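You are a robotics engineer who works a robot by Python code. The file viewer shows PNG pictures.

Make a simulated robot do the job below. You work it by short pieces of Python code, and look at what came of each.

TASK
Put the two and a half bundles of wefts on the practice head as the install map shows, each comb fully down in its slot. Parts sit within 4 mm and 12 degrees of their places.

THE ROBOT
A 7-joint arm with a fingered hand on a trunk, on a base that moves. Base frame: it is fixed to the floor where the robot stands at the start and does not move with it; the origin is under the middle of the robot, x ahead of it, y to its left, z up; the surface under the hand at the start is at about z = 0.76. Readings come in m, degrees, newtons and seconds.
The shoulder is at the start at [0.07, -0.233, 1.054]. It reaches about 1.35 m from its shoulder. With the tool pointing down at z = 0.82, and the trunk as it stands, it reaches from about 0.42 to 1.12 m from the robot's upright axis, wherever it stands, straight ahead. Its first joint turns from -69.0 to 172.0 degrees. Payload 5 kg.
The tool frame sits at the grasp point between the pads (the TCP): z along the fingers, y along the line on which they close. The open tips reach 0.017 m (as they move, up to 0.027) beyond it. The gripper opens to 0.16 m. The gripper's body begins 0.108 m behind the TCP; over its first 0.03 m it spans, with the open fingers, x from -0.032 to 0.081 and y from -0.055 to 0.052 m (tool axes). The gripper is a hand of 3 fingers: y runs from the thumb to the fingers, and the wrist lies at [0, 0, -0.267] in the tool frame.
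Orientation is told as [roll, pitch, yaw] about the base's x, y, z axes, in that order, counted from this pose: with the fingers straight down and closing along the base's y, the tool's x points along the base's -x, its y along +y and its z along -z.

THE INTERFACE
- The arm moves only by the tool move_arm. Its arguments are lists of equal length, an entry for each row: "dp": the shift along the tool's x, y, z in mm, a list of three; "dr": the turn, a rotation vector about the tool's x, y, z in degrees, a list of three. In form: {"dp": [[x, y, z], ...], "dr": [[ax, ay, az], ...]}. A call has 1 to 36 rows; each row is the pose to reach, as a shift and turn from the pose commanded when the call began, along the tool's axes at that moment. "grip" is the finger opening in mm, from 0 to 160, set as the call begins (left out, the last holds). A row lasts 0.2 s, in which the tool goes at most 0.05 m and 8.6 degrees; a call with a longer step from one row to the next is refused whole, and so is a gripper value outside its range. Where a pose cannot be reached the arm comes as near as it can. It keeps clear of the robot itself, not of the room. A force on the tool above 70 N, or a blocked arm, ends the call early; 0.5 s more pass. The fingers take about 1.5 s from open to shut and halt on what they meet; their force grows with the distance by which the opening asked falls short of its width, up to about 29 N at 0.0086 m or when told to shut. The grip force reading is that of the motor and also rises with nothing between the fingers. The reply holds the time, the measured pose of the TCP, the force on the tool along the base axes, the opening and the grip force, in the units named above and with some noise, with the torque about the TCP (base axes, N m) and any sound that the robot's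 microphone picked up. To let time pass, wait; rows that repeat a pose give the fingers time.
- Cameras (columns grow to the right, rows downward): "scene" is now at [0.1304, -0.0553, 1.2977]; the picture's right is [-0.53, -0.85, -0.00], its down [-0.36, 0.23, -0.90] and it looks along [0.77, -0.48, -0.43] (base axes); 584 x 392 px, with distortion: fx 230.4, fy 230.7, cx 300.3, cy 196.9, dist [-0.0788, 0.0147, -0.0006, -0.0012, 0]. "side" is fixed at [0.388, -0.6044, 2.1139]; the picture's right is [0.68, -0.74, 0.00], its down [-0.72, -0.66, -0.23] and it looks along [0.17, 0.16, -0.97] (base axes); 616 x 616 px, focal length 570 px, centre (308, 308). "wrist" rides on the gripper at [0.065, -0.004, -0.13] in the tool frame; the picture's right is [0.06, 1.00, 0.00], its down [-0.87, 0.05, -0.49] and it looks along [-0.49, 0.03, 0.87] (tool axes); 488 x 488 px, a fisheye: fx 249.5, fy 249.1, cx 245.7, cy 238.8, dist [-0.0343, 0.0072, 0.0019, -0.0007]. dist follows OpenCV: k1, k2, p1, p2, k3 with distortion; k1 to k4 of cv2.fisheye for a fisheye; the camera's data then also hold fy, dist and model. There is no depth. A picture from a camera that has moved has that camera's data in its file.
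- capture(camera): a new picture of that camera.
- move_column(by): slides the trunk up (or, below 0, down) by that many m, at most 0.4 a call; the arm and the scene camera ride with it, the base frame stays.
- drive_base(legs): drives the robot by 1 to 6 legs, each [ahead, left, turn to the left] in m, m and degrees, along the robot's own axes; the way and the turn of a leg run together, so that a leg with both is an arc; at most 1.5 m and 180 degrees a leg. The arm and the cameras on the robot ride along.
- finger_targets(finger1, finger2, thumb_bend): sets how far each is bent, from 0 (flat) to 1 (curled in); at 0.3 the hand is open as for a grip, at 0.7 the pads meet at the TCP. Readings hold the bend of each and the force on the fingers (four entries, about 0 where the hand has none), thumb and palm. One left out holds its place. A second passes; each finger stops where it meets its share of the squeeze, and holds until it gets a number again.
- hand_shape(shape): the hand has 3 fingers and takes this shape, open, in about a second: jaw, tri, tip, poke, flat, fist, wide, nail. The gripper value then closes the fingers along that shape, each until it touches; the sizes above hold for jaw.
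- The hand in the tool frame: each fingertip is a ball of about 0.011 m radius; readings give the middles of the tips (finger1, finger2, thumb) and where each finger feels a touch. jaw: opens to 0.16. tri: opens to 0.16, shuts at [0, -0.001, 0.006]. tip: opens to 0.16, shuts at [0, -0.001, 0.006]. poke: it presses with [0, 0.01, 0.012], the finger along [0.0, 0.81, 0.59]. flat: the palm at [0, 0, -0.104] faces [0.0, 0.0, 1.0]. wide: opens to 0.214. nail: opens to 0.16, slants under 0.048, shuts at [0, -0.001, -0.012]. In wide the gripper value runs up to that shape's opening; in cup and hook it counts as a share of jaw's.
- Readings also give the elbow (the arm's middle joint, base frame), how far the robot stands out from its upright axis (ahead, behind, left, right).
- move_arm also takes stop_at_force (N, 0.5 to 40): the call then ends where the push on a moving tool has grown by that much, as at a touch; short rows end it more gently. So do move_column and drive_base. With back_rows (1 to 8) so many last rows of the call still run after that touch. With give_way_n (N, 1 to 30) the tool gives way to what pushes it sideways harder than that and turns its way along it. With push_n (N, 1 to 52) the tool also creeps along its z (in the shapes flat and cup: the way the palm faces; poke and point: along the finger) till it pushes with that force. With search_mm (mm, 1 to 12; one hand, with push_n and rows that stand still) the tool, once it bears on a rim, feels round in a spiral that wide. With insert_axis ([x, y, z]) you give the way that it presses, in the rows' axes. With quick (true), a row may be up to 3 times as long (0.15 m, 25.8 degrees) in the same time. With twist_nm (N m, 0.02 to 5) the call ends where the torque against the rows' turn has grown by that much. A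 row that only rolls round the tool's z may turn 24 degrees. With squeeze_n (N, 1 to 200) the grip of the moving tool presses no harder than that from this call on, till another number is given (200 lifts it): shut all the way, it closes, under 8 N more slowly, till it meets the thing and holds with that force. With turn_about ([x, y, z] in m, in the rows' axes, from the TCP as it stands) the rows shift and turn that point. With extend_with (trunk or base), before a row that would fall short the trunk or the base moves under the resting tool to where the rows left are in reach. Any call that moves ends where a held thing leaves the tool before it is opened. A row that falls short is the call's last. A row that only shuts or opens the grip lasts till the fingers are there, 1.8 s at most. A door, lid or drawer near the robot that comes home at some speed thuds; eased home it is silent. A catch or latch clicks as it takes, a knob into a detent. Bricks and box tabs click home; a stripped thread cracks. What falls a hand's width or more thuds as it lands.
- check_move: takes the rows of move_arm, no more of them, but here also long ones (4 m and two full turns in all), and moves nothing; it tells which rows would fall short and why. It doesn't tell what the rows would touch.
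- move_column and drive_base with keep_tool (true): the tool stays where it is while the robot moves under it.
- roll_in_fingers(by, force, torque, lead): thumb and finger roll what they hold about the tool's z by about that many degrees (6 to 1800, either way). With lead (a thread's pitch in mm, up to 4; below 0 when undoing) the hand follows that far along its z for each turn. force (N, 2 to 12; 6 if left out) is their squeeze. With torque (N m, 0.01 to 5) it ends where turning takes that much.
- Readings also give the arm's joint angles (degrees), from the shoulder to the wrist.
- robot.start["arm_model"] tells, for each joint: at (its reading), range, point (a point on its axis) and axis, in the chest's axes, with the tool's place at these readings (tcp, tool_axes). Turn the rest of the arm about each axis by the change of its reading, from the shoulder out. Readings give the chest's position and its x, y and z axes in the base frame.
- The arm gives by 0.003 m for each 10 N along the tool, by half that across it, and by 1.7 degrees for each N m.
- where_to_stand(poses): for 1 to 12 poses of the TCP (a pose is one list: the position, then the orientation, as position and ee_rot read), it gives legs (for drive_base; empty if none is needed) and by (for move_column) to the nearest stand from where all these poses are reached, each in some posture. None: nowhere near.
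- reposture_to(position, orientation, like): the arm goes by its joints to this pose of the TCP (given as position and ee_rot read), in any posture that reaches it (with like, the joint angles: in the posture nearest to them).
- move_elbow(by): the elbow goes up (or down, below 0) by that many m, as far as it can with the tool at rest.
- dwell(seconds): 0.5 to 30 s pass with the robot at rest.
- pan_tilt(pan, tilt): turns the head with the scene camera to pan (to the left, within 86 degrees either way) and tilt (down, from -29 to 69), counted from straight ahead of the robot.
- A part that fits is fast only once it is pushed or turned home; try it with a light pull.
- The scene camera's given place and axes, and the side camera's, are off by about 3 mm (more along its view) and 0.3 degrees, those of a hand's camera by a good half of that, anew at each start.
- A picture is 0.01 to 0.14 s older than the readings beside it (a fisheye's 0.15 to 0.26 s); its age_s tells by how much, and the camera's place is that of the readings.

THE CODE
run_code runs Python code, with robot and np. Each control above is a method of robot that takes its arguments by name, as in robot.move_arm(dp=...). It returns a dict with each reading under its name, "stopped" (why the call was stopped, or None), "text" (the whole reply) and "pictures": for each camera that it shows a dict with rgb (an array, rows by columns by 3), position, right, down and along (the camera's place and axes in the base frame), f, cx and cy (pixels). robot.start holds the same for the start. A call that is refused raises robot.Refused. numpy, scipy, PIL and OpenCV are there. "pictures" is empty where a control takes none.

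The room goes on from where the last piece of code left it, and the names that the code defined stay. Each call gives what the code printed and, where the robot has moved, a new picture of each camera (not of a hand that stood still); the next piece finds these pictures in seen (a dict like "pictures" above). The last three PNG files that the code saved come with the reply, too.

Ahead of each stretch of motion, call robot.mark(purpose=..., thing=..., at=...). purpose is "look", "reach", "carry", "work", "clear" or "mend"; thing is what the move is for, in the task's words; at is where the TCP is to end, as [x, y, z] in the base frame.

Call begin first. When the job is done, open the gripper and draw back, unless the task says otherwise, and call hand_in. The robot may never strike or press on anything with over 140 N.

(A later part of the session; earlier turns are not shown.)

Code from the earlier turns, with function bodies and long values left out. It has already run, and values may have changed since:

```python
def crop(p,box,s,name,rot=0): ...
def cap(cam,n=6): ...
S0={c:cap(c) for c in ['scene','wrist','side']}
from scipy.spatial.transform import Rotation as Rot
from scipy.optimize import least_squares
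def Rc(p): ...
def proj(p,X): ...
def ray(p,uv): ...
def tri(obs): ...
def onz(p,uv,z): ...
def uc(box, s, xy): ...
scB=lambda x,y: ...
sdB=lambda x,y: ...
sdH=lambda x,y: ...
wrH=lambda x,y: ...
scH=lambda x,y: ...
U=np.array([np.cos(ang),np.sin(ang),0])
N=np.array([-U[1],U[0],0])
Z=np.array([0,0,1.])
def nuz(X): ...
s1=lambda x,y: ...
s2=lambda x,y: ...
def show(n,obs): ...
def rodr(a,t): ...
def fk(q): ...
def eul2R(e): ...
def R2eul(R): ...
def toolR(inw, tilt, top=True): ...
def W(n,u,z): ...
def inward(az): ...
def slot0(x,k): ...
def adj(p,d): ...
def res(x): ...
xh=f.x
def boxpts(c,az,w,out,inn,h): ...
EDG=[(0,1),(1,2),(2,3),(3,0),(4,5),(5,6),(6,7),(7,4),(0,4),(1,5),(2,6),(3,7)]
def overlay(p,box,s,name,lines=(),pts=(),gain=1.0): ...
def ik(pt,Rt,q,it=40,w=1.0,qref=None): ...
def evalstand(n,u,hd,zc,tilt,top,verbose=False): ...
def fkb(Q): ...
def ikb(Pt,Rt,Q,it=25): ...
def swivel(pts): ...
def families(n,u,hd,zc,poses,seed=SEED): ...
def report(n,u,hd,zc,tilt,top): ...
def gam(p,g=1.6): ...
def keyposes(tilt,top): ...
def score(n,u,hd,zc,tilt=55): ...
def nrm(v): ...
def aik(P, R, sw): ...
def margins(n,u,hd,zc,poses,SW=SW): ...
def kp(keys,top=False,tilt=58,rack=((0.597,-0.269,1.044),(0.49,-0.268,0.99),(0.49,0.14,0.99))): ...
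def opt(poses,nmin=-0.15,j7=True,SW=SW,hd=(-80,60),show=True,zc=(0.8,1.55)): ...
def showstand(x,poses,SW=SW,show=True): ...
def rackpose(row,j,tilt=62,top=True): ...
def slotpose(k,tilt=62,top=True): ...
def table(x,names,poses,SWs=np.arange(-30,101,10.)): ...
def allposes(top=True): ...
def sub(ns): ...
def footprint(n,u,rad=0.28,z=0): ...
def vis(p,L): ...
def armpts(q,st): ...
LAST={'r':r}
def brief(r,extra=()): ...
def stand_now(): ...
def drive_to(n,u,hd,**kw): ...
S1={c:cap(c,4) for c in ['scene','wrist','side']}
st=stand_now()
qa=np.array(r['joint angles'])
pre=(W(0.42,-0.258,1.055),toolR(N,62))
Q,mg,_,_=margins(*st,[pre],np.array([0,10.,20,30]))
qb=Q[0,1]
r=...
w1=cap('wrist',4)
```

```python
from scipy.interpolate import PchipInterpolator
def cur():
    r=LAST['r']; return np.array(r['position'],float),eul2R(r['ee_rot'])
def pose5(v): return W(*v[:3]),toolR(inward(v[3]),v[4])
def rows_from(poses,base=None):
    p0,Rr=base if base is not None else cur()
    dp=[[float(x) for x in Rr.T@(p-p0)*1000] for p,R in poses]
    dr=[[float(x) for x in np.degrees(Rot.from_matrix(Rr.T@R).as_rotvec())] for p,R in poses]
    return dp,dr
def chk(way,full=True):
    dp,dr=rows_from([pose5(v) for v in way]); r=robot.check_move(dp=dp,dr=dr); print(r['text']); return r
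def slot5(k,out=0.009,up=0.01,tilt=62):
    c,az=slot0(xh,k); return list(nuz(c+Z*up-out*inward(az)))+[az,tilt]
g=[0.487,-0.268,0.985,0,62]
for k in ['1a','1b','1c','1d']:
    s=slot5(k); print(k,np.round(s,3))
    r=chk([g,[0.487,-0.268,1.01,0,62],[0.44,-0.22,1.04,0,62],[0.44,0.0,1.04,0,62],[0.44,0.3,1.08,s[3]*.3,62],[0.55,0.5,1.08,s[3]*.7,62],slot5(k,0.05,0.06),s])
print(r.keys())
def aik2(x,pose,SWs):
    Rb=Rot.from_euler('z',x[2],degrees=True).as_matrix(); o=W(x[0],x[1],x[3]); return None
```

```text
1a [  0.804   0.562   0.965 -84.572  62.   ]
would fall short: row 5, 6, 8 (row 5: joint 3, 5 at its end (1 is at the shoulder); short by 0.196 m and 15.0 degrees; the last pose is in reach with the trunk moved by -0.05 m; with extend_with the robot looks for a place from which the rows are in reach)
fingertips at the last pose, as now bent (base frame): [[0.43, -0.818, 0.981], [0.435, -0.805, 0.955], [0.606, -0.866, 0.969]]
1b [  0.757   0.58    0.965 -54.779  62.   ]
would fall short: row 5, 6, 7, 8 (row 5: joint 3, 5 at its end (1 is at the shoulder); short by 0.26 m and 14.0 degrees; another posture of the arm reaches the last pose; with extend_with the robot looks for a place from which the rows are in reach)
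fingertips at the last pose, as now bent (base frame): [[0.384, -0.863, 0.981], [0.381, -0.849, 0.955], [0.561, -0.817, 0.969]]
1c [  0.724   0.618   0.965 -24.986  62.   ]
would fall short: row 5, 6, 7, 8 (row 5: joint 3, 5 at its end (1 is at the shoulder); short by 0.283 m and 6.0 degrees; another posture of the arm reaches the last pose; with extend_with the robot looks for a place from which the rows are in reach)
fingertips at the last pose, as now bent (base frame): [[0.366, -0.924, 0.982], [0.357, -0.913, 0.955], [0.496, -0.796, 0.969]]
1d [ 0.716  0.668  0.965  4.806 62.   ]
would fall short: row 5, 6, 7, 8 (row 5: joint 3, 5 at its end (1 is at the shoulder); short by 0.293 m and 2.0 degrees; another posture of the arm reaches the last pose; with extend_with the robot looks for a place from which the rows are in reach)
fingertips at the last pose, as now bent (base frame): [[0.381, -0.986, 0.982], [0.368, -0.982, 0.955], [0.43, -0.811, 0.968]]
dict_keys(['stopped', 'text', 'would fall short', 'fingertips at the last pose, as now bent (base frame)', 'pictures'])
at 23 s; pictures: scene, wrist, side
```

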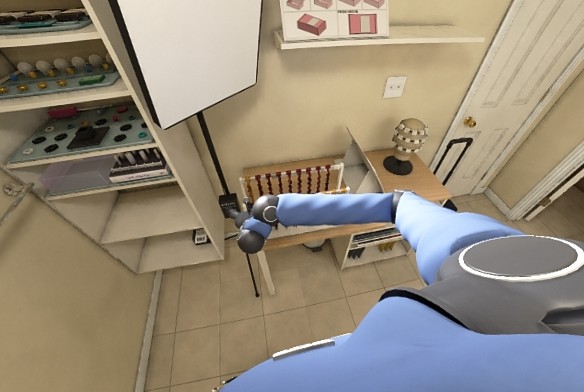

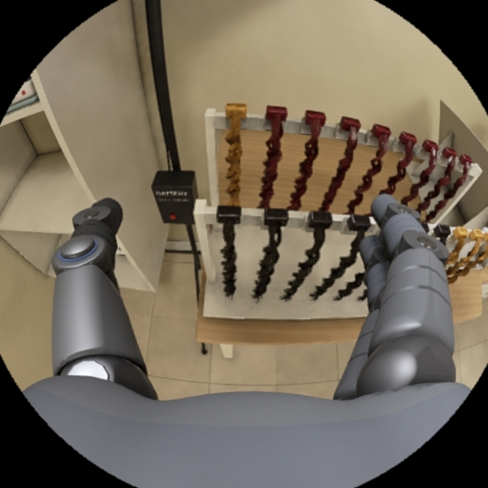

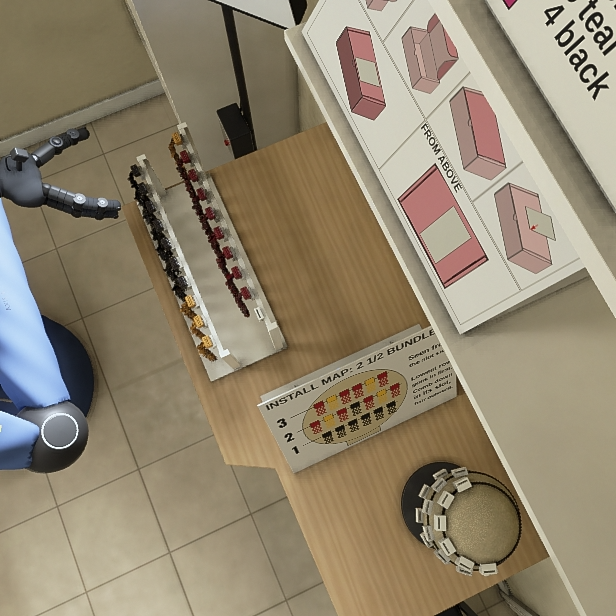

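```python
w1=cap('wrist',8)
crop(gam(w1,1.5),(190,190,340,260),9,'a.png'); crop(gam(w1,1.2),(200,95,370,160),8,'b.png')
print({k:w1[k] for k in ['position','right','down','along']})
for q in [(150,330),(160,270),(222,262),(140,273),(258,296)]: print(q,nuz(onz(seen['scene'],q,0)))
```

```text
{'position': array([0.4115, 0.1094, 1.1743]), 'right': array([-0.3672, -0.9287,  0.0509]), 'down': array([-0.7973,  0.2862, -0.5314]), 'along': array([ 0.479 , -0.2357, -0.8455])}
(150, 330) [ 0.3573 -1.1419  0.    ]
(160, 270) [ 0.8085 -1.1459 -0.    ]
(222, 262) [ 0.786  -0.6444  0.    ]
(140, 273) [ 0.811  -1.3072  0.    ]
(258, 296) [ 0.4558 -0.38    0.    ]
at 23 s; pictures: a.png, b.png
```

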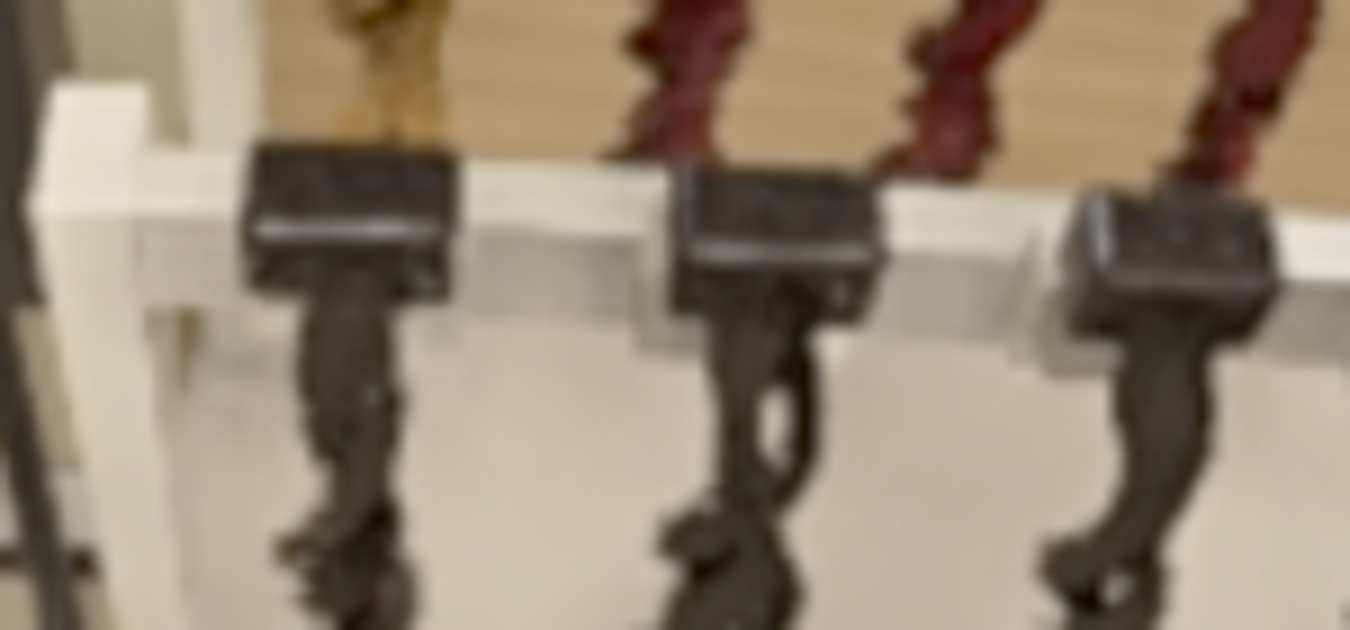

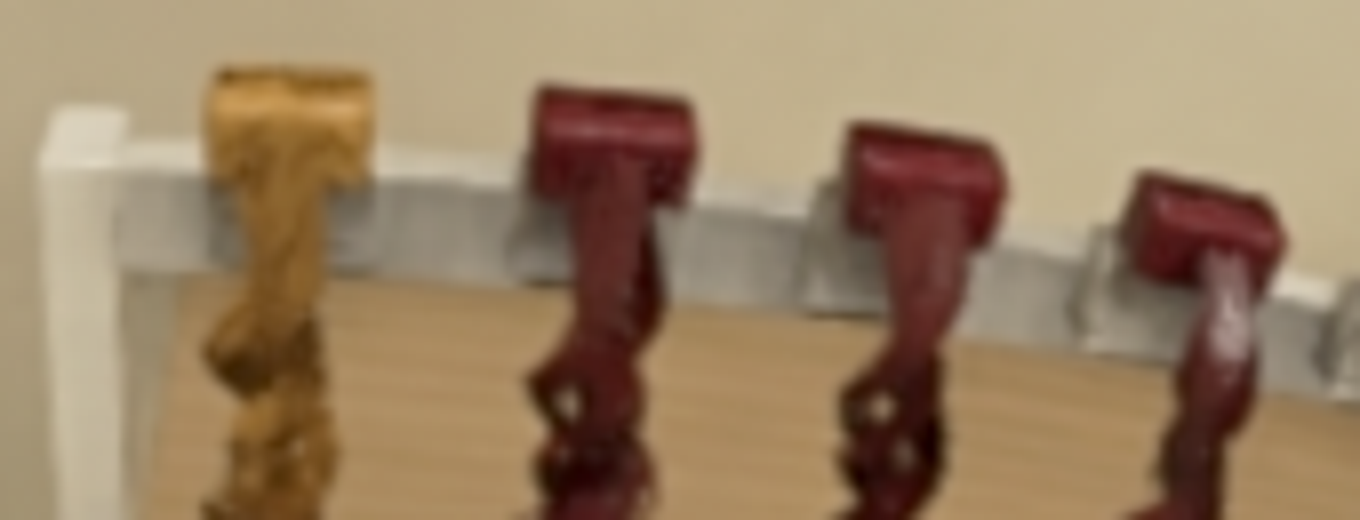

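```python
from scipy.ndimage import map_coordinates, gaussian_filter
def samp(img,uv): return np.stack([map_coordinates(img[...,c],[uv[...,1],uv[...,0]],order=3,mode='nearest',prefilter=False) for c in range(img.shape[2])],-1)
from scipy.ndimage import spline_filter
def prep(p): 
    a=p['rgb'].astype(float); return np.stack([spline_filter(a[...,c]) for c in range(3)],-1)
def edge_meas(p,img,X,D,rng_=2.5,pol=None,thr=8):
    # X points, D edge directions (3D). returns image points found, normals, strength
    uv=proj(p,X); t=nrm(proj(p,X+D*1e-4)-uv); n=np.c_[-t[:,1],t[:,0]]
    s=np.arange(-rng_-0.5,rng_+0.51,0.125)
    pr=np.mean([samp(img,uv[:,None]+n[:,None]*s[None,:,None]+t[:,None]*o) for o in (-0.7,0,0.7)],0)
    g=pr[:,8:]-pr[:,:-8]; ss=s[4:-4]
    m=np.linalg.norm(g,axis=2)/1.7
    if pol is not None:
        l=g.mean(2); m=np.where(pol[:,None]==0,m,l*pol[:,None])
    j=m.argmax(1); st=m.max(1); ok=(j>0)&(j<len(ss)-1)&(st>thr)
    return uv+n*ss[j][:,None],n,ok
def seg_pts(segs):
    X=[];D=[];PL=[]
    for sg in segs:
        a,b,k=sg[:3]; pl=sg[3] if len(sg)>3 else 0
        for f in (np.arange(k)+.5)/k: X.append(a+(b-a)*f); D.append((b-a)/np.linalg.norm(b-a)); PL.append(pl)
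    return np.array(X),np.array(D),np.array(PL)
def edge_fit(views,x0,prior=None,rngs=(3,2,1.5,1.2),scale=None,thr=8):
    # views: list of (picture, fn(x)->(picture_adj, segs))
    x=np.array(x0,float); imgs=[prep(p) for p,_ in views]
    for rg in rngs:
        M=[]
        for (p,fn),img in zip(views,imgs):
            pa,segs=fn(x); X,D,PL=seg_pts(segs); M.append(edge_meas(pa,img,X,D,rg,PL,thr))
        def res(x):
            r=[]
            for (p,fn),(uv,n,ok) in zip(views,M):
                pa,segs=fn(x); X=seg_pts(segs)[0]; r.append((((proj(pa,X)-uv)*n).sum(1))[ok]/0.4)
            if prior: r.append(prior(x))
            return np.concatenate(r)
        f=least_squares(res,x,loss='soft_l1',x_scale='jac'); x=f.x
    return x,f,M
def hdr_frame(c,az):
    i=inward(az); t=np.cross(i,Z)  # t: to the right when facing inward
    return lambda a,o,h: c+t*a-i*o+Z*h
def hdr_segs(F,w,d,h,cam):
    # F(a,o,h): origin at top centre; o outward
    w2=w/2; S=[(F(-w2*.8,-d/2,0),F(w2*.8,-d/2,0),5),(F(-w2*.9,d/2,-h),F(-w2*.6,d/2,-h),1),(F(w2*.6,d/2,-h),F(w2*.9,d/2,-h),1)]
    ta=(cam-F(0,0,0))@(F(1,0,0)-F(0,0,0))
    for s in (-1,1):
        if s*ta>w2+0.004:
            S+=[(F(s*w2,-d/2,-h*.2),F(s*w2,-d/2,-h*.8),2),(F(s*w2,-d*.35,-h),F(s*w2,d*.35,-h),3)]
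        else:
            S+=[(F(s*w2,-d*.35,0),F(s*w2,d*.35,0),3),(F(s*w2,d/2,-h*.2),F(s*w2,d/2,-h*.8),2)]
    return S
def hbox(F,w,d,h):
    B=[F(a*w/2,b*d/2,z) for z in (0,-h) for a,b in ((-1,-1),(1,-1),(1,1),(-1,1))]; return [(B[a],B[b]) for a,b in EDG]
def rackF(x,row,j): return hdr_frame(W(x[3*row],x[3*row+1]+x[6]*j,x[3*row+2])+N*x[10]*j,0)
SEL=[(0,j) for j in range(4)]+[(1,j) for j in range(9)]
# coarse start from hand-picked top-back-edge midpoints
ptsF=[uc((190,190),9,q) for q in [(355,147),(776,169),(1178,195)]]; ptsB=[uc((200,95),8,q) for q in [(293,67),(615,90),(922,130),(1205,185)]]
x0=np.array([0.49,-0.268,0.99,0.598,-0.269,1.044,0.0452,0.022,0.014,0.012,0])
def r0(y):
    x=x0.copy(); x[:6]=y
    return np.concatenate([proj(w1,rackF(x,0,j)(0,-.007,0))[0]-q for j,q in enumerate(ptsF)]+[proj(w1,rackF(x,1,j)(0,-.007,0))[0]-q for j,q in enumerate(ptsB)])
f=least_squares(r0,x0[:6]); x0[:6]=f.x; print(x0,f.fun.round(1))
fn=lambda x:(w1,sum([hdr_segs(rackF(x,*s),*x[7:10],w1['position']) for s in SEL],[]))
xr,f,M=edge_fit([(w1,fn)],x0,prior=lambda x:np.array([(x[6]-0.0452)/1e-5])); print(xr,np.std(f.fun))
L=sum([hbox(rackF(xr,*s),*xr[7:10]) for s in SEL],[])
overlay(w1,(190,190,390,260),7,'a.png',L,gain=1.5); overlay(w1,(200,95,488,190),5,'b.png',[(a,b,(0,255,0)) for a,b in L])
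L=sum([hbox(rackF(xr,r_,j),*xr[7:10]) for r_ in (0,1) for j in range(10)],[])
overlay(S1['side'],(110,110,300,390),4,'c.png',[(a,b,(0,255,0)) for a,b in L])
```

```text
[ 0.4807 -0.2734  0.9905  0.5884 -0.2739  1.0453  0.0452  0.022   0.014   0.012   0.    ] [-0.1 -0.3  0.2 -0.1 -0.1  0.3 -0.   0.1 -0.1  0.   0.1  0.  -0.  -0.2]
[ 0.4822 -0.2733  0.9907  0.5899 -0.2738  1.045   0.0452  0.0222  0.0118  0.0129  0.0001] 0.7602810883170777
at 23 s; pictures: a.png, b.png, c.png
```

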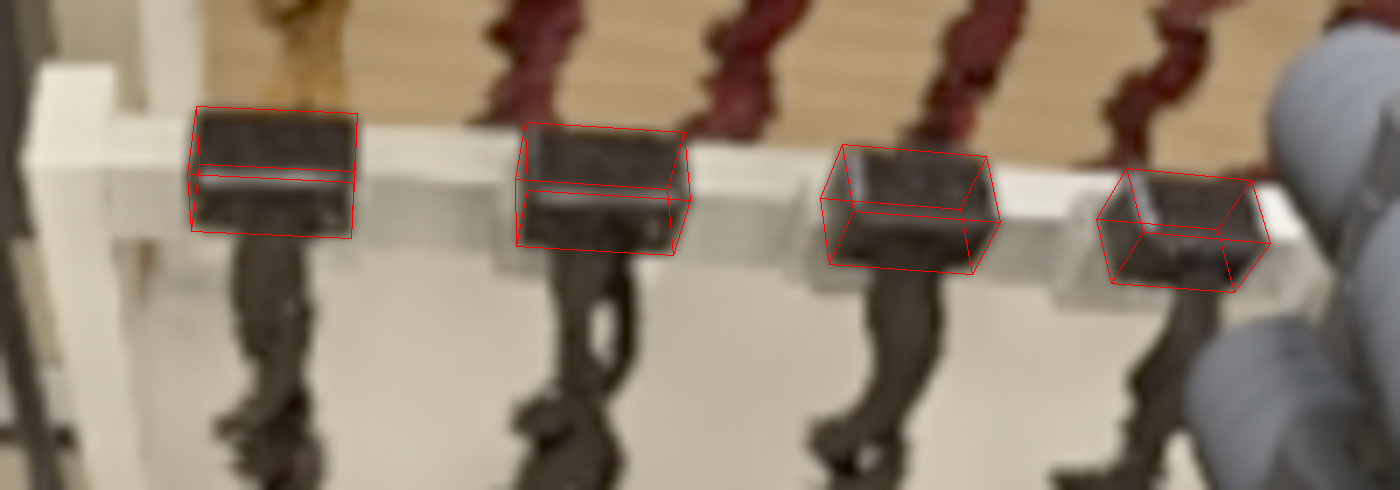

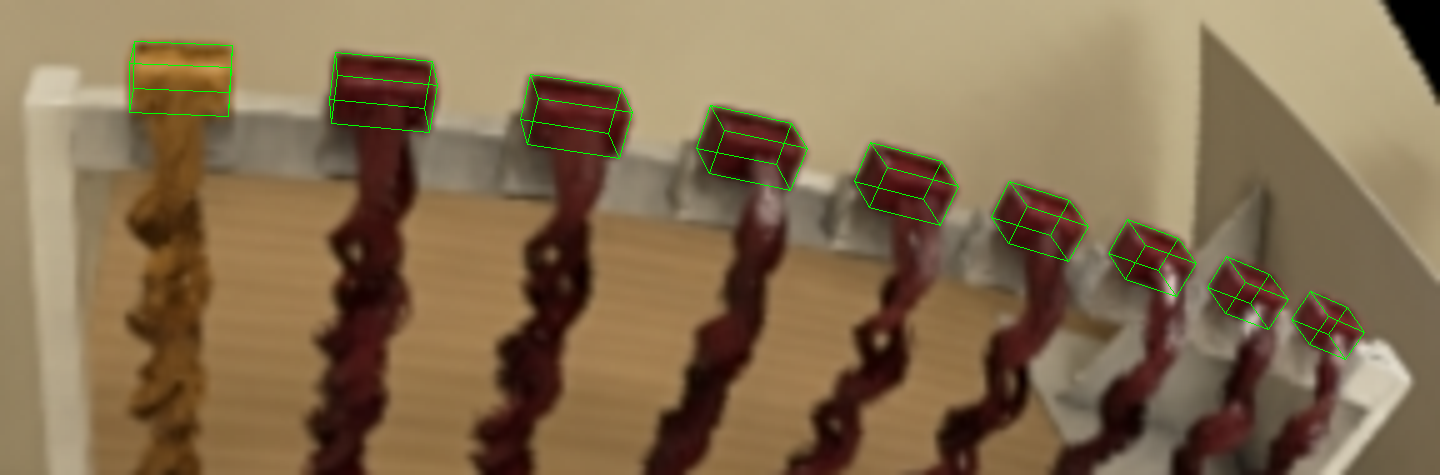

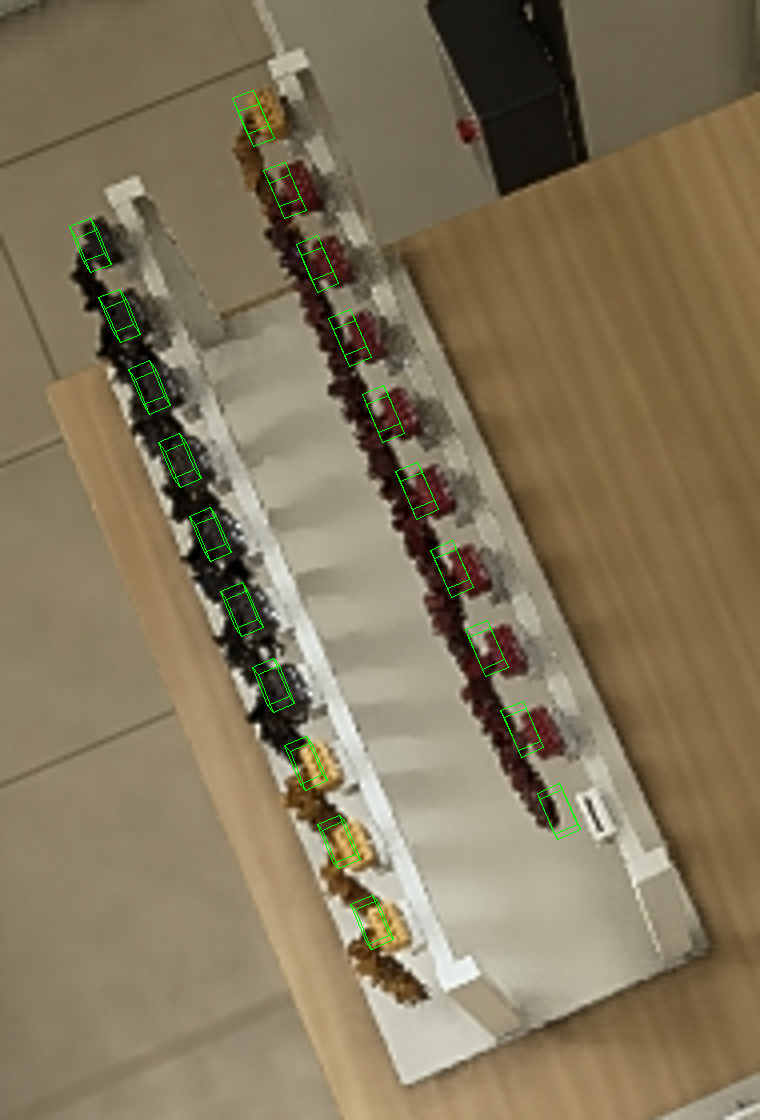

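```python
def comfort(mg,Q):
    m=mg.min(2); 
    # keep the upper arm off the body: elbow needs abduction unless well forward
    return np.minimum(m,Q[:,:,1]+0.3*np.maximum(Q[:,:,0],0)+5)
def cmap(az,z,tilt=62,hd=-10,zc=1.525,SWs=np.arange(0,61,10.)):
    ns=np.arange(1.3,0.54,-0.08); us=np.arange(-0.5,1.11,0.1)
    poses=[(W(n,u,z),toolR(inward(az),tilt)) for n in ns for u in us]
    Q,mg,_,_=margins(0,0,hd,zc,poses,SWs); m=comfort(mg,Q).max(1).reshape(len(ns),len(us))
    print('az',az,'z',z,'tilt',tilt); print('     '+' '.join('%4.1f'%u for u in us))
    for n,row in zip(ns,m):
        if row.max()>=5: print('%4.2f '%n+' '.join('%4d'%v if v>=5 else '   .' for v in row))
cmap(0,0.99); cmap(0,1.06); cmap(0,1.25,75); cmap(-90,1.03); cmap(-45,1.03); cmap(45,1.03); cmap(79,1.03)
```

```text
az 0 z 0.99 tilt 62
     -0.5 -0.4 -0.3 -0.2 -0.1 -0.0  0.1  0.2  0.3  0.4  0.5  0.6  0.7  0.8  0.9  1.0  1.1
1.30    .    .    .    .    .   15   21   23   21   15    .    .    .    .    .    .    .
1.22    .    .    .   18   30   34   38   41   41   38   31   20    .    .    .    .    .
1.14    .    .   20   28   34   35   38   41   42   41   44   39   26    .    .    .    .
1.06    .   17   23   27   30   33   35   39   40   42   42   43   41   27    .    .    .
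0.98    8   18   22   24   28   30   32   36   37   37   39   42   44   41   22    .    .
0.90    9   14   20   21   26   28   30   33   35   37   35   38   42   41   36    7    .
0.82    7    7    7   13   17   26   28   26   26   29   35   36   38   40   40   24    .
0.74    .    .    .    7   11   20   21   19   19   22   28   33   37   40   38   34    .
0.66    .    .    .    .    8   16   14   12   13   16   22   29   30   36   33   34    8
0.58    .    .    .    .    .   11    9    7    8   11   17   23   25   30   29   28   17
az 0 z 1.06 tilt 62
     -0.5 -0.4 -0.3 -0.2 -0.1 -0.0  0.1  0.2  0.3  0.4  0.5  0.6  0.7  0.8  0.9  1.0  1.1
1.30    .    .    .    .   15   25   29   31   30   25   15    .    .    .    .    .    .
1.22    .    .   11   28   31   36   40   39   42   44   37   27   10    .    .    .    .
1.14    .   13   23   27   30   31   34   37   39   43   46   44   33   14    .    .    .
1.06    7   19   22   25   25   28   30   33   38   39   42   45   44   33   10    .    .
0.98   11   16   19   22   24   25   26   29   34   36   37   40   40   41   30    .    .
0.90    9   14   13   15   22   24   25   27   29   33   34   35   37   38   40   19    .
0.82    7    .    .    6   11   20   22   20   21   24   30   34   36   35   37   32    .
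0.74    .    .    .    .    5   13   15   13   13   17   23   30   33   35   34   38    9
0.66    .    .    .    .    .    9    8    6    7   10   16   25   32   33   31   30   21
0.58    .    .    .    .    .    .    .    .    .    5   11   20   27   29   27   24   27
az 0 z 1.25 tilt 75
     -0.5 -0.4 -0.3 -0.2 -0.1 -0.0  0.1  0.2  0.3  0.4  0.5  0.6  0.7  0.8  0.9  1.0  1.1
1.30    .    .    .   23   33   38   43   43   44   41   34   23    .    .    .    .    .
1.22    .    9   26   32   33   35   37   41   45   45   48   42   31   11    .    .    .
1.14    .   19   25   27   29   32   33   35   39   43   45   49   45   33   10    .    .
1.06   10   19   23   27   26   28   28   30   36   41   41   45   41   42   30    .    .
0.98   10   15   13   16   23   26   25   27   29   32   37   39   37   38   40   23    .
0.90    .    .    6    8   13   21   20   18   19   23   28   33   33   34   37   34    .
0.82    .    .    .    .    7   12   12    9   10   14   21   28   30   30   34   36   19
0.74    .    .    .    .    .    .    .    .    .    6   13   21   27   28   31   34   30
0.66    .    .    .    .    .    .    .    .    .    .    6   15   23   27   28   28   28
0.58    .    .    .    .    .    .    .    .    .    .    .   10   21   25   23   23   23
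az -90 z 1.03 tilt 62
     -0.5 -0.4 -0.3 -0.2 -0.1 -0.0  0.1  0.2  0.3  0.4  0.5  0.6  0.7  0.8  0.9  1.0  1.1
0.98    .    .    .    .    .    .    .    .    .    .    .    .   11   11   13    .    .
0.90    .    .    .    .    .    .    .    .    .    .    .    .    .    8   18   16    .
0.82    .    .    .    .    .    .    .    .    .    .    .    .    .    6   15   25   19
0.74    .    .    .    .    .    .    .    .    .    .    .    .    .    .   14   24   32
0.66    .    .    .    .    .    .    .    .    .    .    .    .    .    .   15   25   34
0.58    .    .    .    .    .    .    .    .    .    .    .    .    .    6   16   27   36
az -45 z 1.03 tilt 62
     -0.5 -0.4 -0.3 -0.2 -0.1 -0.0  0.1  0.2  0.3  0.4  0.5  0.6  0.7  0.8  0.9  1.0  1.1
1.22    .    .    .    .    .    .   13   19   22   25   26   22   12    .    .    .    .
1.14    .    .    .    .    .   10   15   16   22   30   34   38   35   25    .    .    .
1.06    .    .    .    .    6    .    6   11   14   23   31   34   38   42   30    9    .
0.98    .    .    .    .    .    .    .    5   11   17   27   30   33   38   43   31    .
0.90    .    .    .    .    .    .    .    .    8   12   22   27   30   34   39   44   26
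0.82    .    .    .    .    .    .    .    .    .    8   18   27   28   31   38   42   39
0.74    .    .    .    .    .    .    .    .    .    .   16   25   27   31   36   39   45
0.66    .    .    .    .    .    .    .    .    .    .   16   21   26   32   33   37   41
0.58    .    .    .    .    .    .    .    .    .    .   10   14   20   28   29   32   39
az 45 z 1.03 tilt 62
     -0.5 -0.4 -0.3 -0.2 -0.1 -0.0  0.1  0.2  0.3  0.4  0.5  0.6  0.7  0.8  0.9  1.0  1.1
1.22    .    .    7   19   25   27   26   21    8    .    .    .    .    .    .    .    .
1.14    .   22   33   36   40   44   40   39   36   24    .    .    .    .    .    .    .
1.06   22   30   32   37   40   41   38   38   39   35   28    .    .    .    .    .    .
0.98   24   30   32   37   38   39   37   38   37   35   29   21    .    .    .    .    .
0.90   26   31   33   36   37   37   36   36   36   34   28   21   12    .    .    .    .
0.82   26   33   33   35   32   31   31   34   36   32   27   20   12    .    .    .    .
0.74   26   33   33   27   24   22   23   25   30   30   24   18   11    .    .    .    .
0.66   26   28   26   20   16   15   15   18   23   26   21   15    8    .    .    .    .
0.58   23   26   21   14   10    8    8   11   17   22   17   11    5    .    .    .    .
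az 79 z 1.03 tilt 62
     -0.5 -0.4 -0.3 -0.2 -0.1 -0.0  0.1  0.2  0.3  0.4  0.5  0.6  0.7  0.8  0.9  1.0  1.1
1.06    .   10   23   29   30   24   17    7    .    .    .    .    .    .    .    .    .
0.98   23   36   39   38   33   28   21   14    5    .    .    .    .    .    .    .    .
0.90   32   35   37   37   35   29   23   16    8    .    .    .    .    .    .    .    .
0.82   30   36   37   34   36   31   24   17   10    .    .    .    .    .    .    .    .
0.74   31   34   35   35   36   31   24   17    9    .    .    .    .    .    .    .    .
0.66   31   33   35   30   28   27   24   16    8    .    .    .    .    .    .    .    .
0.58   31   33   27   22   20   19   21   14    6    .    .    .    .    .    .    .    .
at 23 s; pictures: none, as the robot has not moved
```

```python
st2=(-0.34,-0.37,-10,1.525)
pre=(W(0.40,-0.275,1.05),toolR(N,62))
Q,mg,_,_=margins(*st2,[pre],np.array([10.,20,30,40])); print(Q.round(),mg.min(2))
qa=np.array(LAST['r']['joint angles']); qb=Q[0,2]
pa=armpts(qa,st2)[0]
for s in np.linspace(0,1,11):
    p,R,pts=armpts(qa+(qb-qa)*s,st2); d=nrm(pre[0]-pa); e=(p-pa)-d*np.clip((p-pa)@d,0,np.linalg.norm(pre[0]-pa))
    print(round(s,2),nuz(p).round(2),'dev',np.linalg.norm(e).round(2),'elbow',nuz(pts[3]).round(2),'p6',nuz(pts[5]).round(2),'tips',nuz(p+R[:,1]*.1).round(2),nuz(p-R[:,1]*.1).round(2))
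```

```text
[[[ -8.   9. -17. 129.  44. -54.  74.]
  [ -6.  16. -23. 128.  50. -56.  78.]
  [ -3.  23. -30. 128.  56. -57.  81.]
  [  2.  30. -38. 128.  63. -59.  84.]]] [[15.4956 15.6882 15.907  16.1528]]
0.0 [ 0.37 -0.44  1.06] dev 0.0 elbow [0.17 0.04 1.17] p6 [ 0.14 -0.44  1.19] tips [ 0.37 -0.34  1.06] [ 0.37 -0.54  1.06]
0.1 [ 0.35 -0.46  1.04] dev 0.04 elbow [0.14 0.04 1.15] p6 [ 0.13 -0.45  1.19] tips [ 0.32 -0.38  0.99] [ 0.38 -0.54  1.09]
0.2 [ 0.34 -0.49  1.03] dev 0.07 elbow [0.11 0.04 1.12] p6 [ 0.14 -0.46  1.2 ] tips [ 0.28 -0.45  0.96] [ 0.4  -0.52  1.1 ]
0.3 [ 0.33 -0.51  1.03] dev 0.09 elbow [0.09 0.04 1.1 ] p6 [ 0.14 -0.46  1.21] tips [ 0.26 -0.53  0.96] [ 0.4  -0.48  1.09]
0.4 [ 0.33 -0.52  1.04] dev 0.1 elbow [0.05 0.04 1.08] p6 [ 0.15 -0.45  1.22] tips [ 0.27 -0.6   1.01] [ 0.39 -0.44  1.06]
0.5 [ 0.34 -0.52  1.05] dev 0.09 elbow [0.02 0.03 1.06] p6 [ 0.16 -0.44  1.22] tips [ 0.32 -0.62  1.07] [ 0.36 -0.43  1.02]
0.6 [ 0.36 -0.51  1.06] dev 0.07 elbow [-0.01  0.03  1.04] p6 [ 0.17 -0.42  1.22] tips [ 0.38 -0.58  1.12] [ 0.34 -0.43  0.99]
0.7 [ 0.38 -0.47  1.07] dev 0.04 elbow [-0.05  0.03  1.03] p6 [ 0.18 -0.39  1.22] tips [ 0.43 -0.5   1.15] [ 0.33 -0.45  0.98]
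0.8 [ 0.39 -0.42  1.07] dev 0.02 elbow [-0.09  0.03  1.02] p6 [ 0.18 -0.35  1.21] tips [ 0.45 -0.39  1.14] [ 0.34 -0.46  0.99]
0.9 [ 0.4  -0.35  1.06] dev 0.02 elbow [-0.13  0.04  1.01] p6 [ 0.18 -0.31  1.19] tips [ 0.44 -0.27  1.11] [ 0.37 -0.44  1.02]
1.0 [ 0.4  -0.27  1.05] dev 0.0 elbow [-0.17  0.04  1.  ] p6 [ 0.17 -0.27  1.18] tips [ 0.4  -0.17  1.05] [ 0.4  -0.37  1.05]
at 23 s; pictures: none, as the robot has not moved
```

```python
robot.mark(purpose="mend",thing="arm posture, on the way to the first black weft",at=[float(v) for v in pre[0]])
r=drive_to(-0.34,-0.37,-10.3)
st=stand_now(); Q,mg,_,_=margins(*st,[pre],np.array([30.])); qb=Q[0,0]; print(qb.round())
r=robot.reposture_to(position=[float(v) for v in pre[0]],orientation=[float(v) for v in R2eul(pre[1])],like=[float(v) for v in qb]); LAST['r']=r; print(r['text'])
```

```text
t 25.0 nuz [ 0.374  -0.4389  1.0549] F [-0.3, 0.1, 0.4] w 0.16 ff 0.0 q [41.5, 34.2, -69.7, 123.7, -59.0, -103.0, -130.6] stop None
stand [ -0.341  -0.377 -10.1     1.524]
[ -3.  23. -29. 128.  54. -57.  82.]
time: 31.6
position: [0.4764, 0.0953, 1.0496]
ee_rot: [-0.4, 61.6, 156.6]
wrist_force: [0.4, -0.3, -0.1]
ft_torque: [-0.04, -0.01, 0.01]
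width: 0.16
finger_force: 0.1
shape: jaw
bend: [0.3, 0.3, 0.3]
finger forces: [0.0, 0.0, 0.0, 0.0, 0.0, 0.0]
fingertips: [[0.0154, 0.0898, 0.0061], [-0.0152, 0.0906, 0.0059], [0.0001, -0.0921, 0.005]]
joint angles: [5.2, 33.0, -43.5, 128.2, 68.3, -60.0, 84.3]
elbow: [-0.1171, -0.0519, 1.0456]
trunk travel left (down, up): [-0.914, 0.026]
robot x, y, heading: [-0.1648, 0.4807, -10.1]
stands out: [0.742, 0.28, 0.28, 0.618]
chest position: [-0.1662, 0.4752, 1.525]
chest axes: [[0.9846, -0.175, -0.0022], [0.175, 0.9846, 0.0037], [0.0015, -0.004, 1.0]]
head pan, tilt: [-24.9, 48.0]
at 32 s; pictures: scene, wrist, side
```

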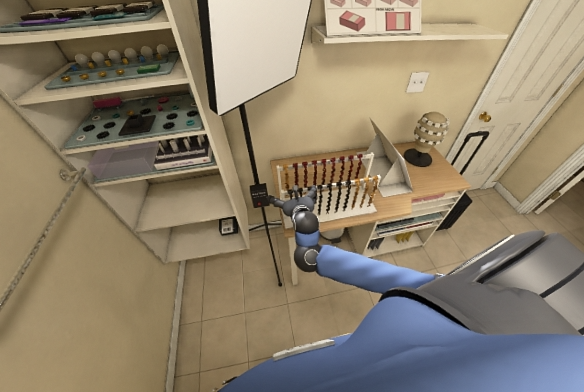

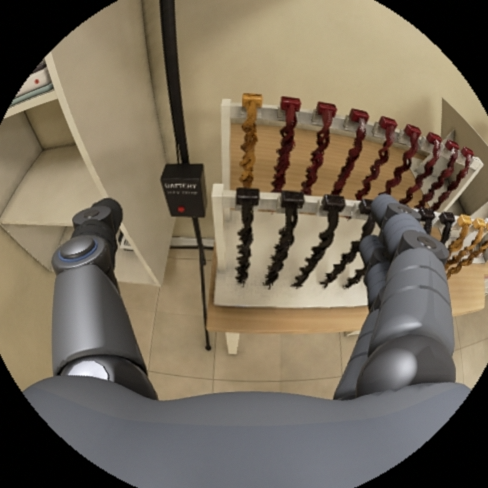

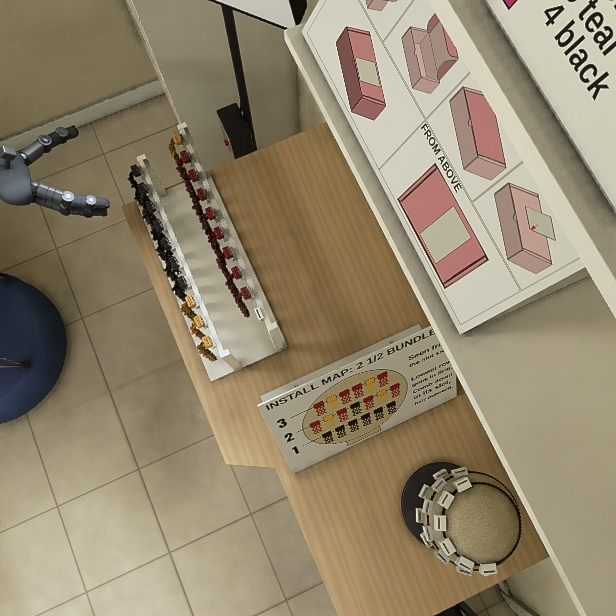

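```python
w2=cap('wrist',6)
fn=lambda x:(w2,sum([hdr_segs(rackF(x,*s),*x[7:10],w2['position']) for s in [(0,0),(0,1),(0,2)]+[(1,j) for j in range(9)]],[]))
xr2,f,M=edge_fit([(w2,fn)],xr,prior=lambda x:np.array([(x[6]-0.0452)/1e-5]),rngs=(4,3,2,1.5,1.2)); print(xr,xr2,np.std(f.fun),sep='\n')
L=sum([hbox(rackF(xr2,*s),*xr2[7:10]) for s in SEL],[])
overlay(w2,(210,80,430,240),6,'a.png',[(a,b,(0,255,0)) for a,b in L],gain=1.3)
g=[0.48,-0.273,0.985,0,62]
for k in ['1a','1b','1c']:
    s=slot5(k); print(k,np.round(s,3))
    r=chk([g,[0.48,-0.273,1.01,0,62],[0.44,-0.22,1.04,0,62],[0.44,0.0,1.04,0,62],[0.44,0.3,1.08,s[3]*.3,62],[0.55,0.5,1.08,s[3]*.7,62],slot5(k,0.05,0.06),s])
```

```text
[ 0.4822 -0.2733  0.9907  0.5899 -0.2738  1.045   0.0452  0.0222  0.0118  0.0129  0.0001]
[ 0.483  -0.2723  0.9909  0.5894 -0.2733  1.0458  0.0452  0.022   0.0117  0.0129  0.0004]
0.7563386219066316
1a [  0.804   0.562   0.965 -84.572  62.   ]
would fall short: row 7, 8 (row 7: joint 7 at its end (1 is at the shoulder); short by 0.06 m and 6.0 degrees; no clear posture reaches the last pose from here; it does with the base 0.141 m ahead and -0.141 to the left and the trunk moved by -0.15; with extend_with the robot looks for a place from which the rows are in reach)
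fingertips at the last pose, as now bent (base frame): [[0.426, -0.818, 0.981], [0.431, -0.805, 0.955], [0.602, -0.866, 0.97]]
1b [  0.757   0.58    0.965 -54.779  62.   ]
would fall short: row 8 (row 8: the arm is stretched; short by 0.011 m and 0.0 degrees; the last pose is in reach with the trunk moved by -0.05 m; with extend_with the robot looks for a place from which the rows are in reach)
fingertips at the last pose, as now bent (base frame): [[0.38, -0.862, 0.981], [0.377, -0.848, 0.955], [0.556, -0.816, 0.969]]
1c [  0.724   0.618   0.965 -24.986  62.   ]
would fall short: row 8 (row 8: the arm is stretched; short by 0.008 m and 0.0 degrees; the last pose is in reach with the trunk moved by -0.05 m; with extend_with the robot looks for a place from which the rows are in reach)
fingertips at the last pose, as now bent (base frame): [[0.362, -0.923, 0.981], [0.352, -0.912, 0.955], [0.492, -0.796, 0.969]]
at 32 s; pictures: scene, wrist, side, a.png
```

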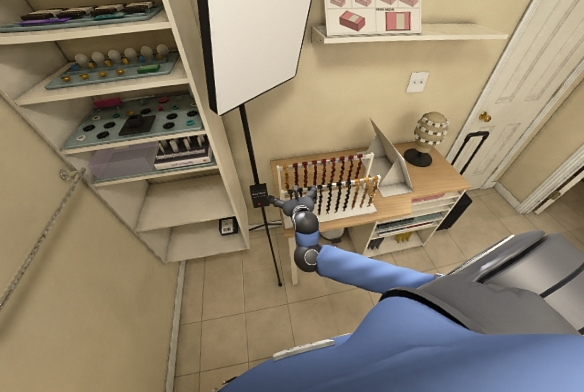

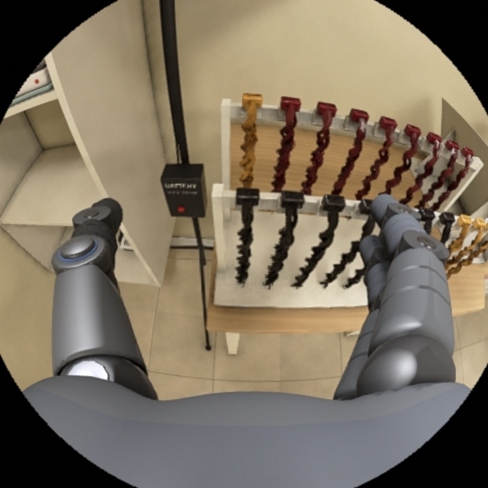

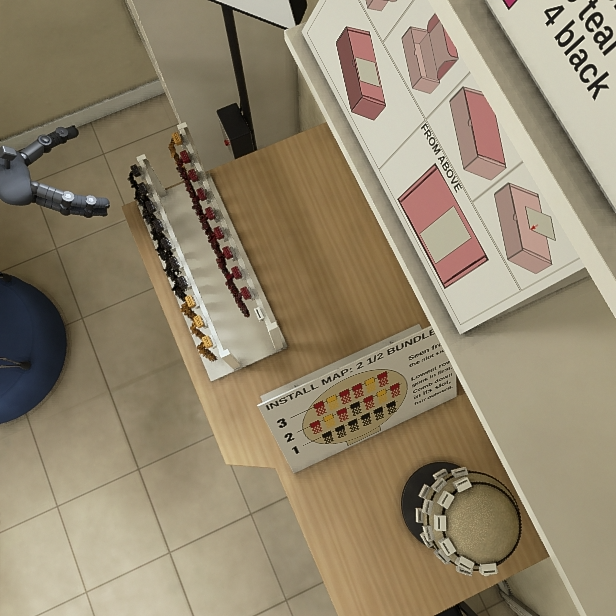

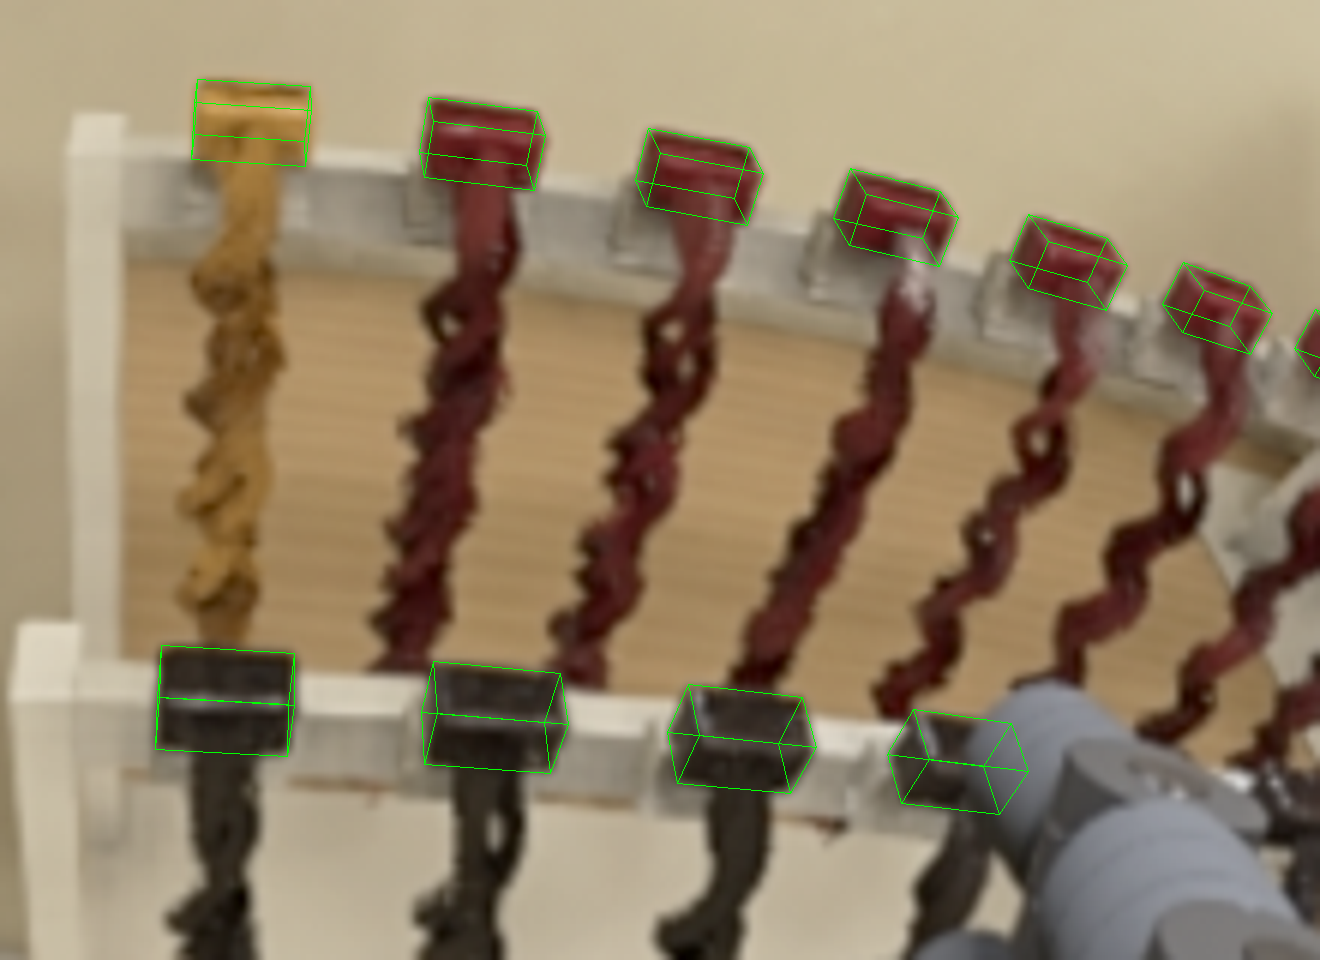

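```python
def to6(p,R):
    z=R[:,2]; tilt=np.degrees(np.arccos(-z[2])); az=np.degrees(np.arctan2(-z@U,z@N))
    M=toolR(inward(az),tilt).T@R
    return np.r_[nuz(p),az,tilt,np.degrees(np.arctan2(M[1,0],M[0,0]))]
def pose6(v):
    R=toolR(inward(v[3]),v[4])
    if len(v)>5: R=R@Rot.from_euler('z',v[5],degrees=True).as_matrix()
    return W(*v[:3]),R
def pad6(v): return np.r_[v,np.zeros(6-len(v))]
def plan(way,start,step=0.04,rstep=7.0,nmin=2,acc=0.016):
    V=np.array([start]+[pad6(v) for v in way])
    dist=lambda D:np.maximum(np.linalg.norm(D[:,:3],axis=1),np.linalg.norm(D[:,3:],axis=1)*step/rstep)
    d=np.maximum(dist(np.diff(V,axis=0)),1e-5); s=np.r_[0,np.cumsum(d)]
    ss=np.linspace(0,s[-1],600); F=PchipInterpolator(s,V)(ss) if len(V)>2 else V[0]+np.outer(ss/s[-1],V[1]-V[0])
    a=np.r_[0,np.cumsum(dist(np.diff(F,axis=0)))]; Lt=a[-1]
    for n in range(nmin,200):
        k=np.arange(n); v=np.minimum(step,acc*0.6*np.minimum(k+0.7,n-k-0.3)**1.15)
        if v.sum()>=Lt: break
    c=np.cumsum(v)/v.sum()*Lt
    return [np.array([np.interp(x,a,F[:,i]) for i in range(6)]) for x in c]
def go(way,step=0.04,rstep=7.0,nmin=2,acc=0.016,check=False,quiet=False,**kw):
    base=cur(); P=plan(way,to6(*base),step,rstep,nmin,acc)
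    dp,dr=rows_from([pose6(v) for v in P],base)
    if check:
        c=robot.check_move(dp=dp,dr=dr)
        if 'row' in str(c['would fall short']): print('CHECK:',c['text']); raise RuntimeError('would fall short')
    r=robot.move_arm(dp=dp,dr=dr,**kw); LAST['r']=r
    if not quiet: brief(r); print('   rows',len(dp),'err',((to6(*cur())-pad6(way[-1]))*[1e3,1e3,1e3,1,1,1]).round(1))
    return r
# camera in the tool frame
Ts=[]
for i in range(8):
    c=robot.capture(camera='wrist'); pc=c['pictures']['wrist']; Rr=eul2R(c['ee_rot']); Ts.append(np.r_[Rr.T@(pc['position']-c['position']),(Rc(pc)@Rr).ravel()])
Ts=np.array(Ts); print(Ts.mean(0),Ts.std(0),sep='\n')
TILT=62
def grasp6(hc,az,b=0.0035,zb=0.009,tilt=None):
    tilt=tilt or TILT; R=toolR(inward(az),tilt); return np.r_[nuz(hc-R[:,2]*(b+zb)),az,tilt,0]
def back(v,d,up=0):
    p,R=pose6(v); return np.r_[nuz(p-R[:,2]*d+Z*up),v[3:]]
hc=rackF(xr2,0,0)(0,0,-0.0065); g6=grasp6(hc,0); print(g6)
robot.mark(purpose="reach",thing="first black weft",at=[float(v) for v in W(*g6[:3])])
r=go([back(g6,0.03,0.004)],grip=30,nmin=7,check=True); print(r['text'])
```

```text
Traceback (most recent call last):
  File "code28", line 34, in <module>
    c=robot.capture(camera='wrist'); pc=c['pictures']['wrist']; Rr=eul2R(c['ee_rot']); Ts.append(np.r_[Rr.T@(pc['position']-c['position']),(Rc(pc)@Rr).ravel()])
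                                                                         ~^^^^^^^^^^
KeyError: 'ee_rot'
at 32 s; pictures: none, as the robot has not moved
```

```python
print({k:v for k,v in c.items() if k!='pictures'}); print(pc.keys())
for i in range(4):
    pc=robot.capture(camera='wrist')['pictures']['wrist']; print(pc['position'],pc['right'],pc['along'],pc['age_s'])
Ts=[]
for pic,pos,e in [(S0['wrist'],[0.4665,-0.6522,1.205],[0,0.2,0]),(S1['wrist'],[0.15,-0.425,1.204],[0.1,0.1,-10.0]),(w1,[0.487,0.0722,1.0545],[-0.5,61.7,156.3]),(w2,[0.4764,0.0953,1.0496],[-0.4,61.6,156.6])]:
    Rr=eul2R(e); Ts.append(np.r_[Rr.T@(pic['position']-pos),(Rc(pic)@Rr).ravel()])
print(np.array(Ts))
print(LAST['r']['pictures'].keys())
```

```text
{'stopped': None, 'text': 'taken', 'taken': ''}
dict_keys(['position', 'right', 'down', 'along', 'f', 'cx', 'cy', 'fy', 'dist', 'model', 'age_s', 'rgb'])
[0.4002 0.1309 1.1689] [-0.3626 -0.9305  0.0524] [ 0.4806 -0.2349 -0.8449] 0.181
[0.4002 0.1309 1.1689] [-0.3626 -0.9305  0.0524] [ 0.4806 -0.2349 -0.8449] 0.181
[0.4002 0.1309 1.1689] [-0.3626 -0.9305  0.0524] [ 0.4806 -0.2349 -0.8449] 0.181
[0.4002 0.1309 1.1689] [-0.3626 -0.9305  0.0524] [ 0.4806 -0.2349 -0.8449] 0.181
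[[ 0.0655 -0.0035 -0.1298  0.0614  0.9981 -0.0005 -0.8678  0.0532 -0.494  -0.4931  0.0308  0.8695]
 [ 0.0648 -0.0032 -0.1305  0.0597  0.9982 -0.0011 -0.8695  0.0514 -0.4913 -0.4904  0.0302  0.871 ]
 [ 0.0656 -0.0049 -0.1308  0.0623  0.9981 -0.0002 -0.8686  0.0542 -0.4926 -0.4917  0.0309  0.8702]
 [ 0.065  -0.0033 -0.1307  0.0635  0.998   0.0004 -0.8699  0.0556 -0.49   -0.489   0.0308  0.8717]]
dict_keys([])
at 32 s; pictures: none, as the robot has not moved
```

```python
Tm=np.array(Ts).mean(0); CP=Tm[:3].copy(); CP[1]=-0.0035; u_,s_,v_=np.linalg.svd(Tm[3:].reshape(3,3)); CR=u_@v_
def tcp_of(pic):
    R=Rc(pic).T@CR; return pic['position']-R@CP,R
def cur(): return tcp_of(robot.capture(camera='wrist')['pictures']['wrist'])
print(to6(*cur()))
TILT=62
def grasp6(hc,az,b=0.0035,zb=0.009,tilt=None):
    tilt=tilt or TILT; R=toolR(inward(az),tilt); return np.r_[nuz(hc-R[:,2]*(b+zb)),az,tilt,0]
def back(v,d,up=0):
    p,R=pose6(v); return np.r_[nuz(p-R[:,2]*d+Z*up),v[3:]]
hc=rackF(xr2,0,0)(0,0,-0.0065); g6=grasp6(hc,0); print(g6)
robot.mark(purpose="reach",thing="first black weft",at=[float(v) for v in W(*g6[:3])])
r=go([back(g6,0.03,0.004)],grip=30,nmin=7,check=True); print(r['text'])
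w3=cap('wrist',6); crop(gam(w3,1.4),(150,130,350,300),6,'a.png'); print(to6(*tcp_of(w3)))
```

```text
[ 0.4004 -0.2749  1.0497  0.2809 61.7281  0.1411]
[ 0.472  -0.2723  0.9903  0.     62.      0.    ]
Traceback (most recent call last):
  File "code30", line 14, in <module>
    r=go([back(g6,0.03,0.004)],grip=30,nmin=7,check=True); print(r['text'])
  File "code28", line 27, in go
    if 'row' in str(c['would fall short']): print('CHECK:',c['text']); raise RuntimeError('would fall short')
                    ~^^^^^^^^^^^^^^^^^^^^
KeyError: 'would fall short'
at 32 s; pictures: scene, wrist, side
```

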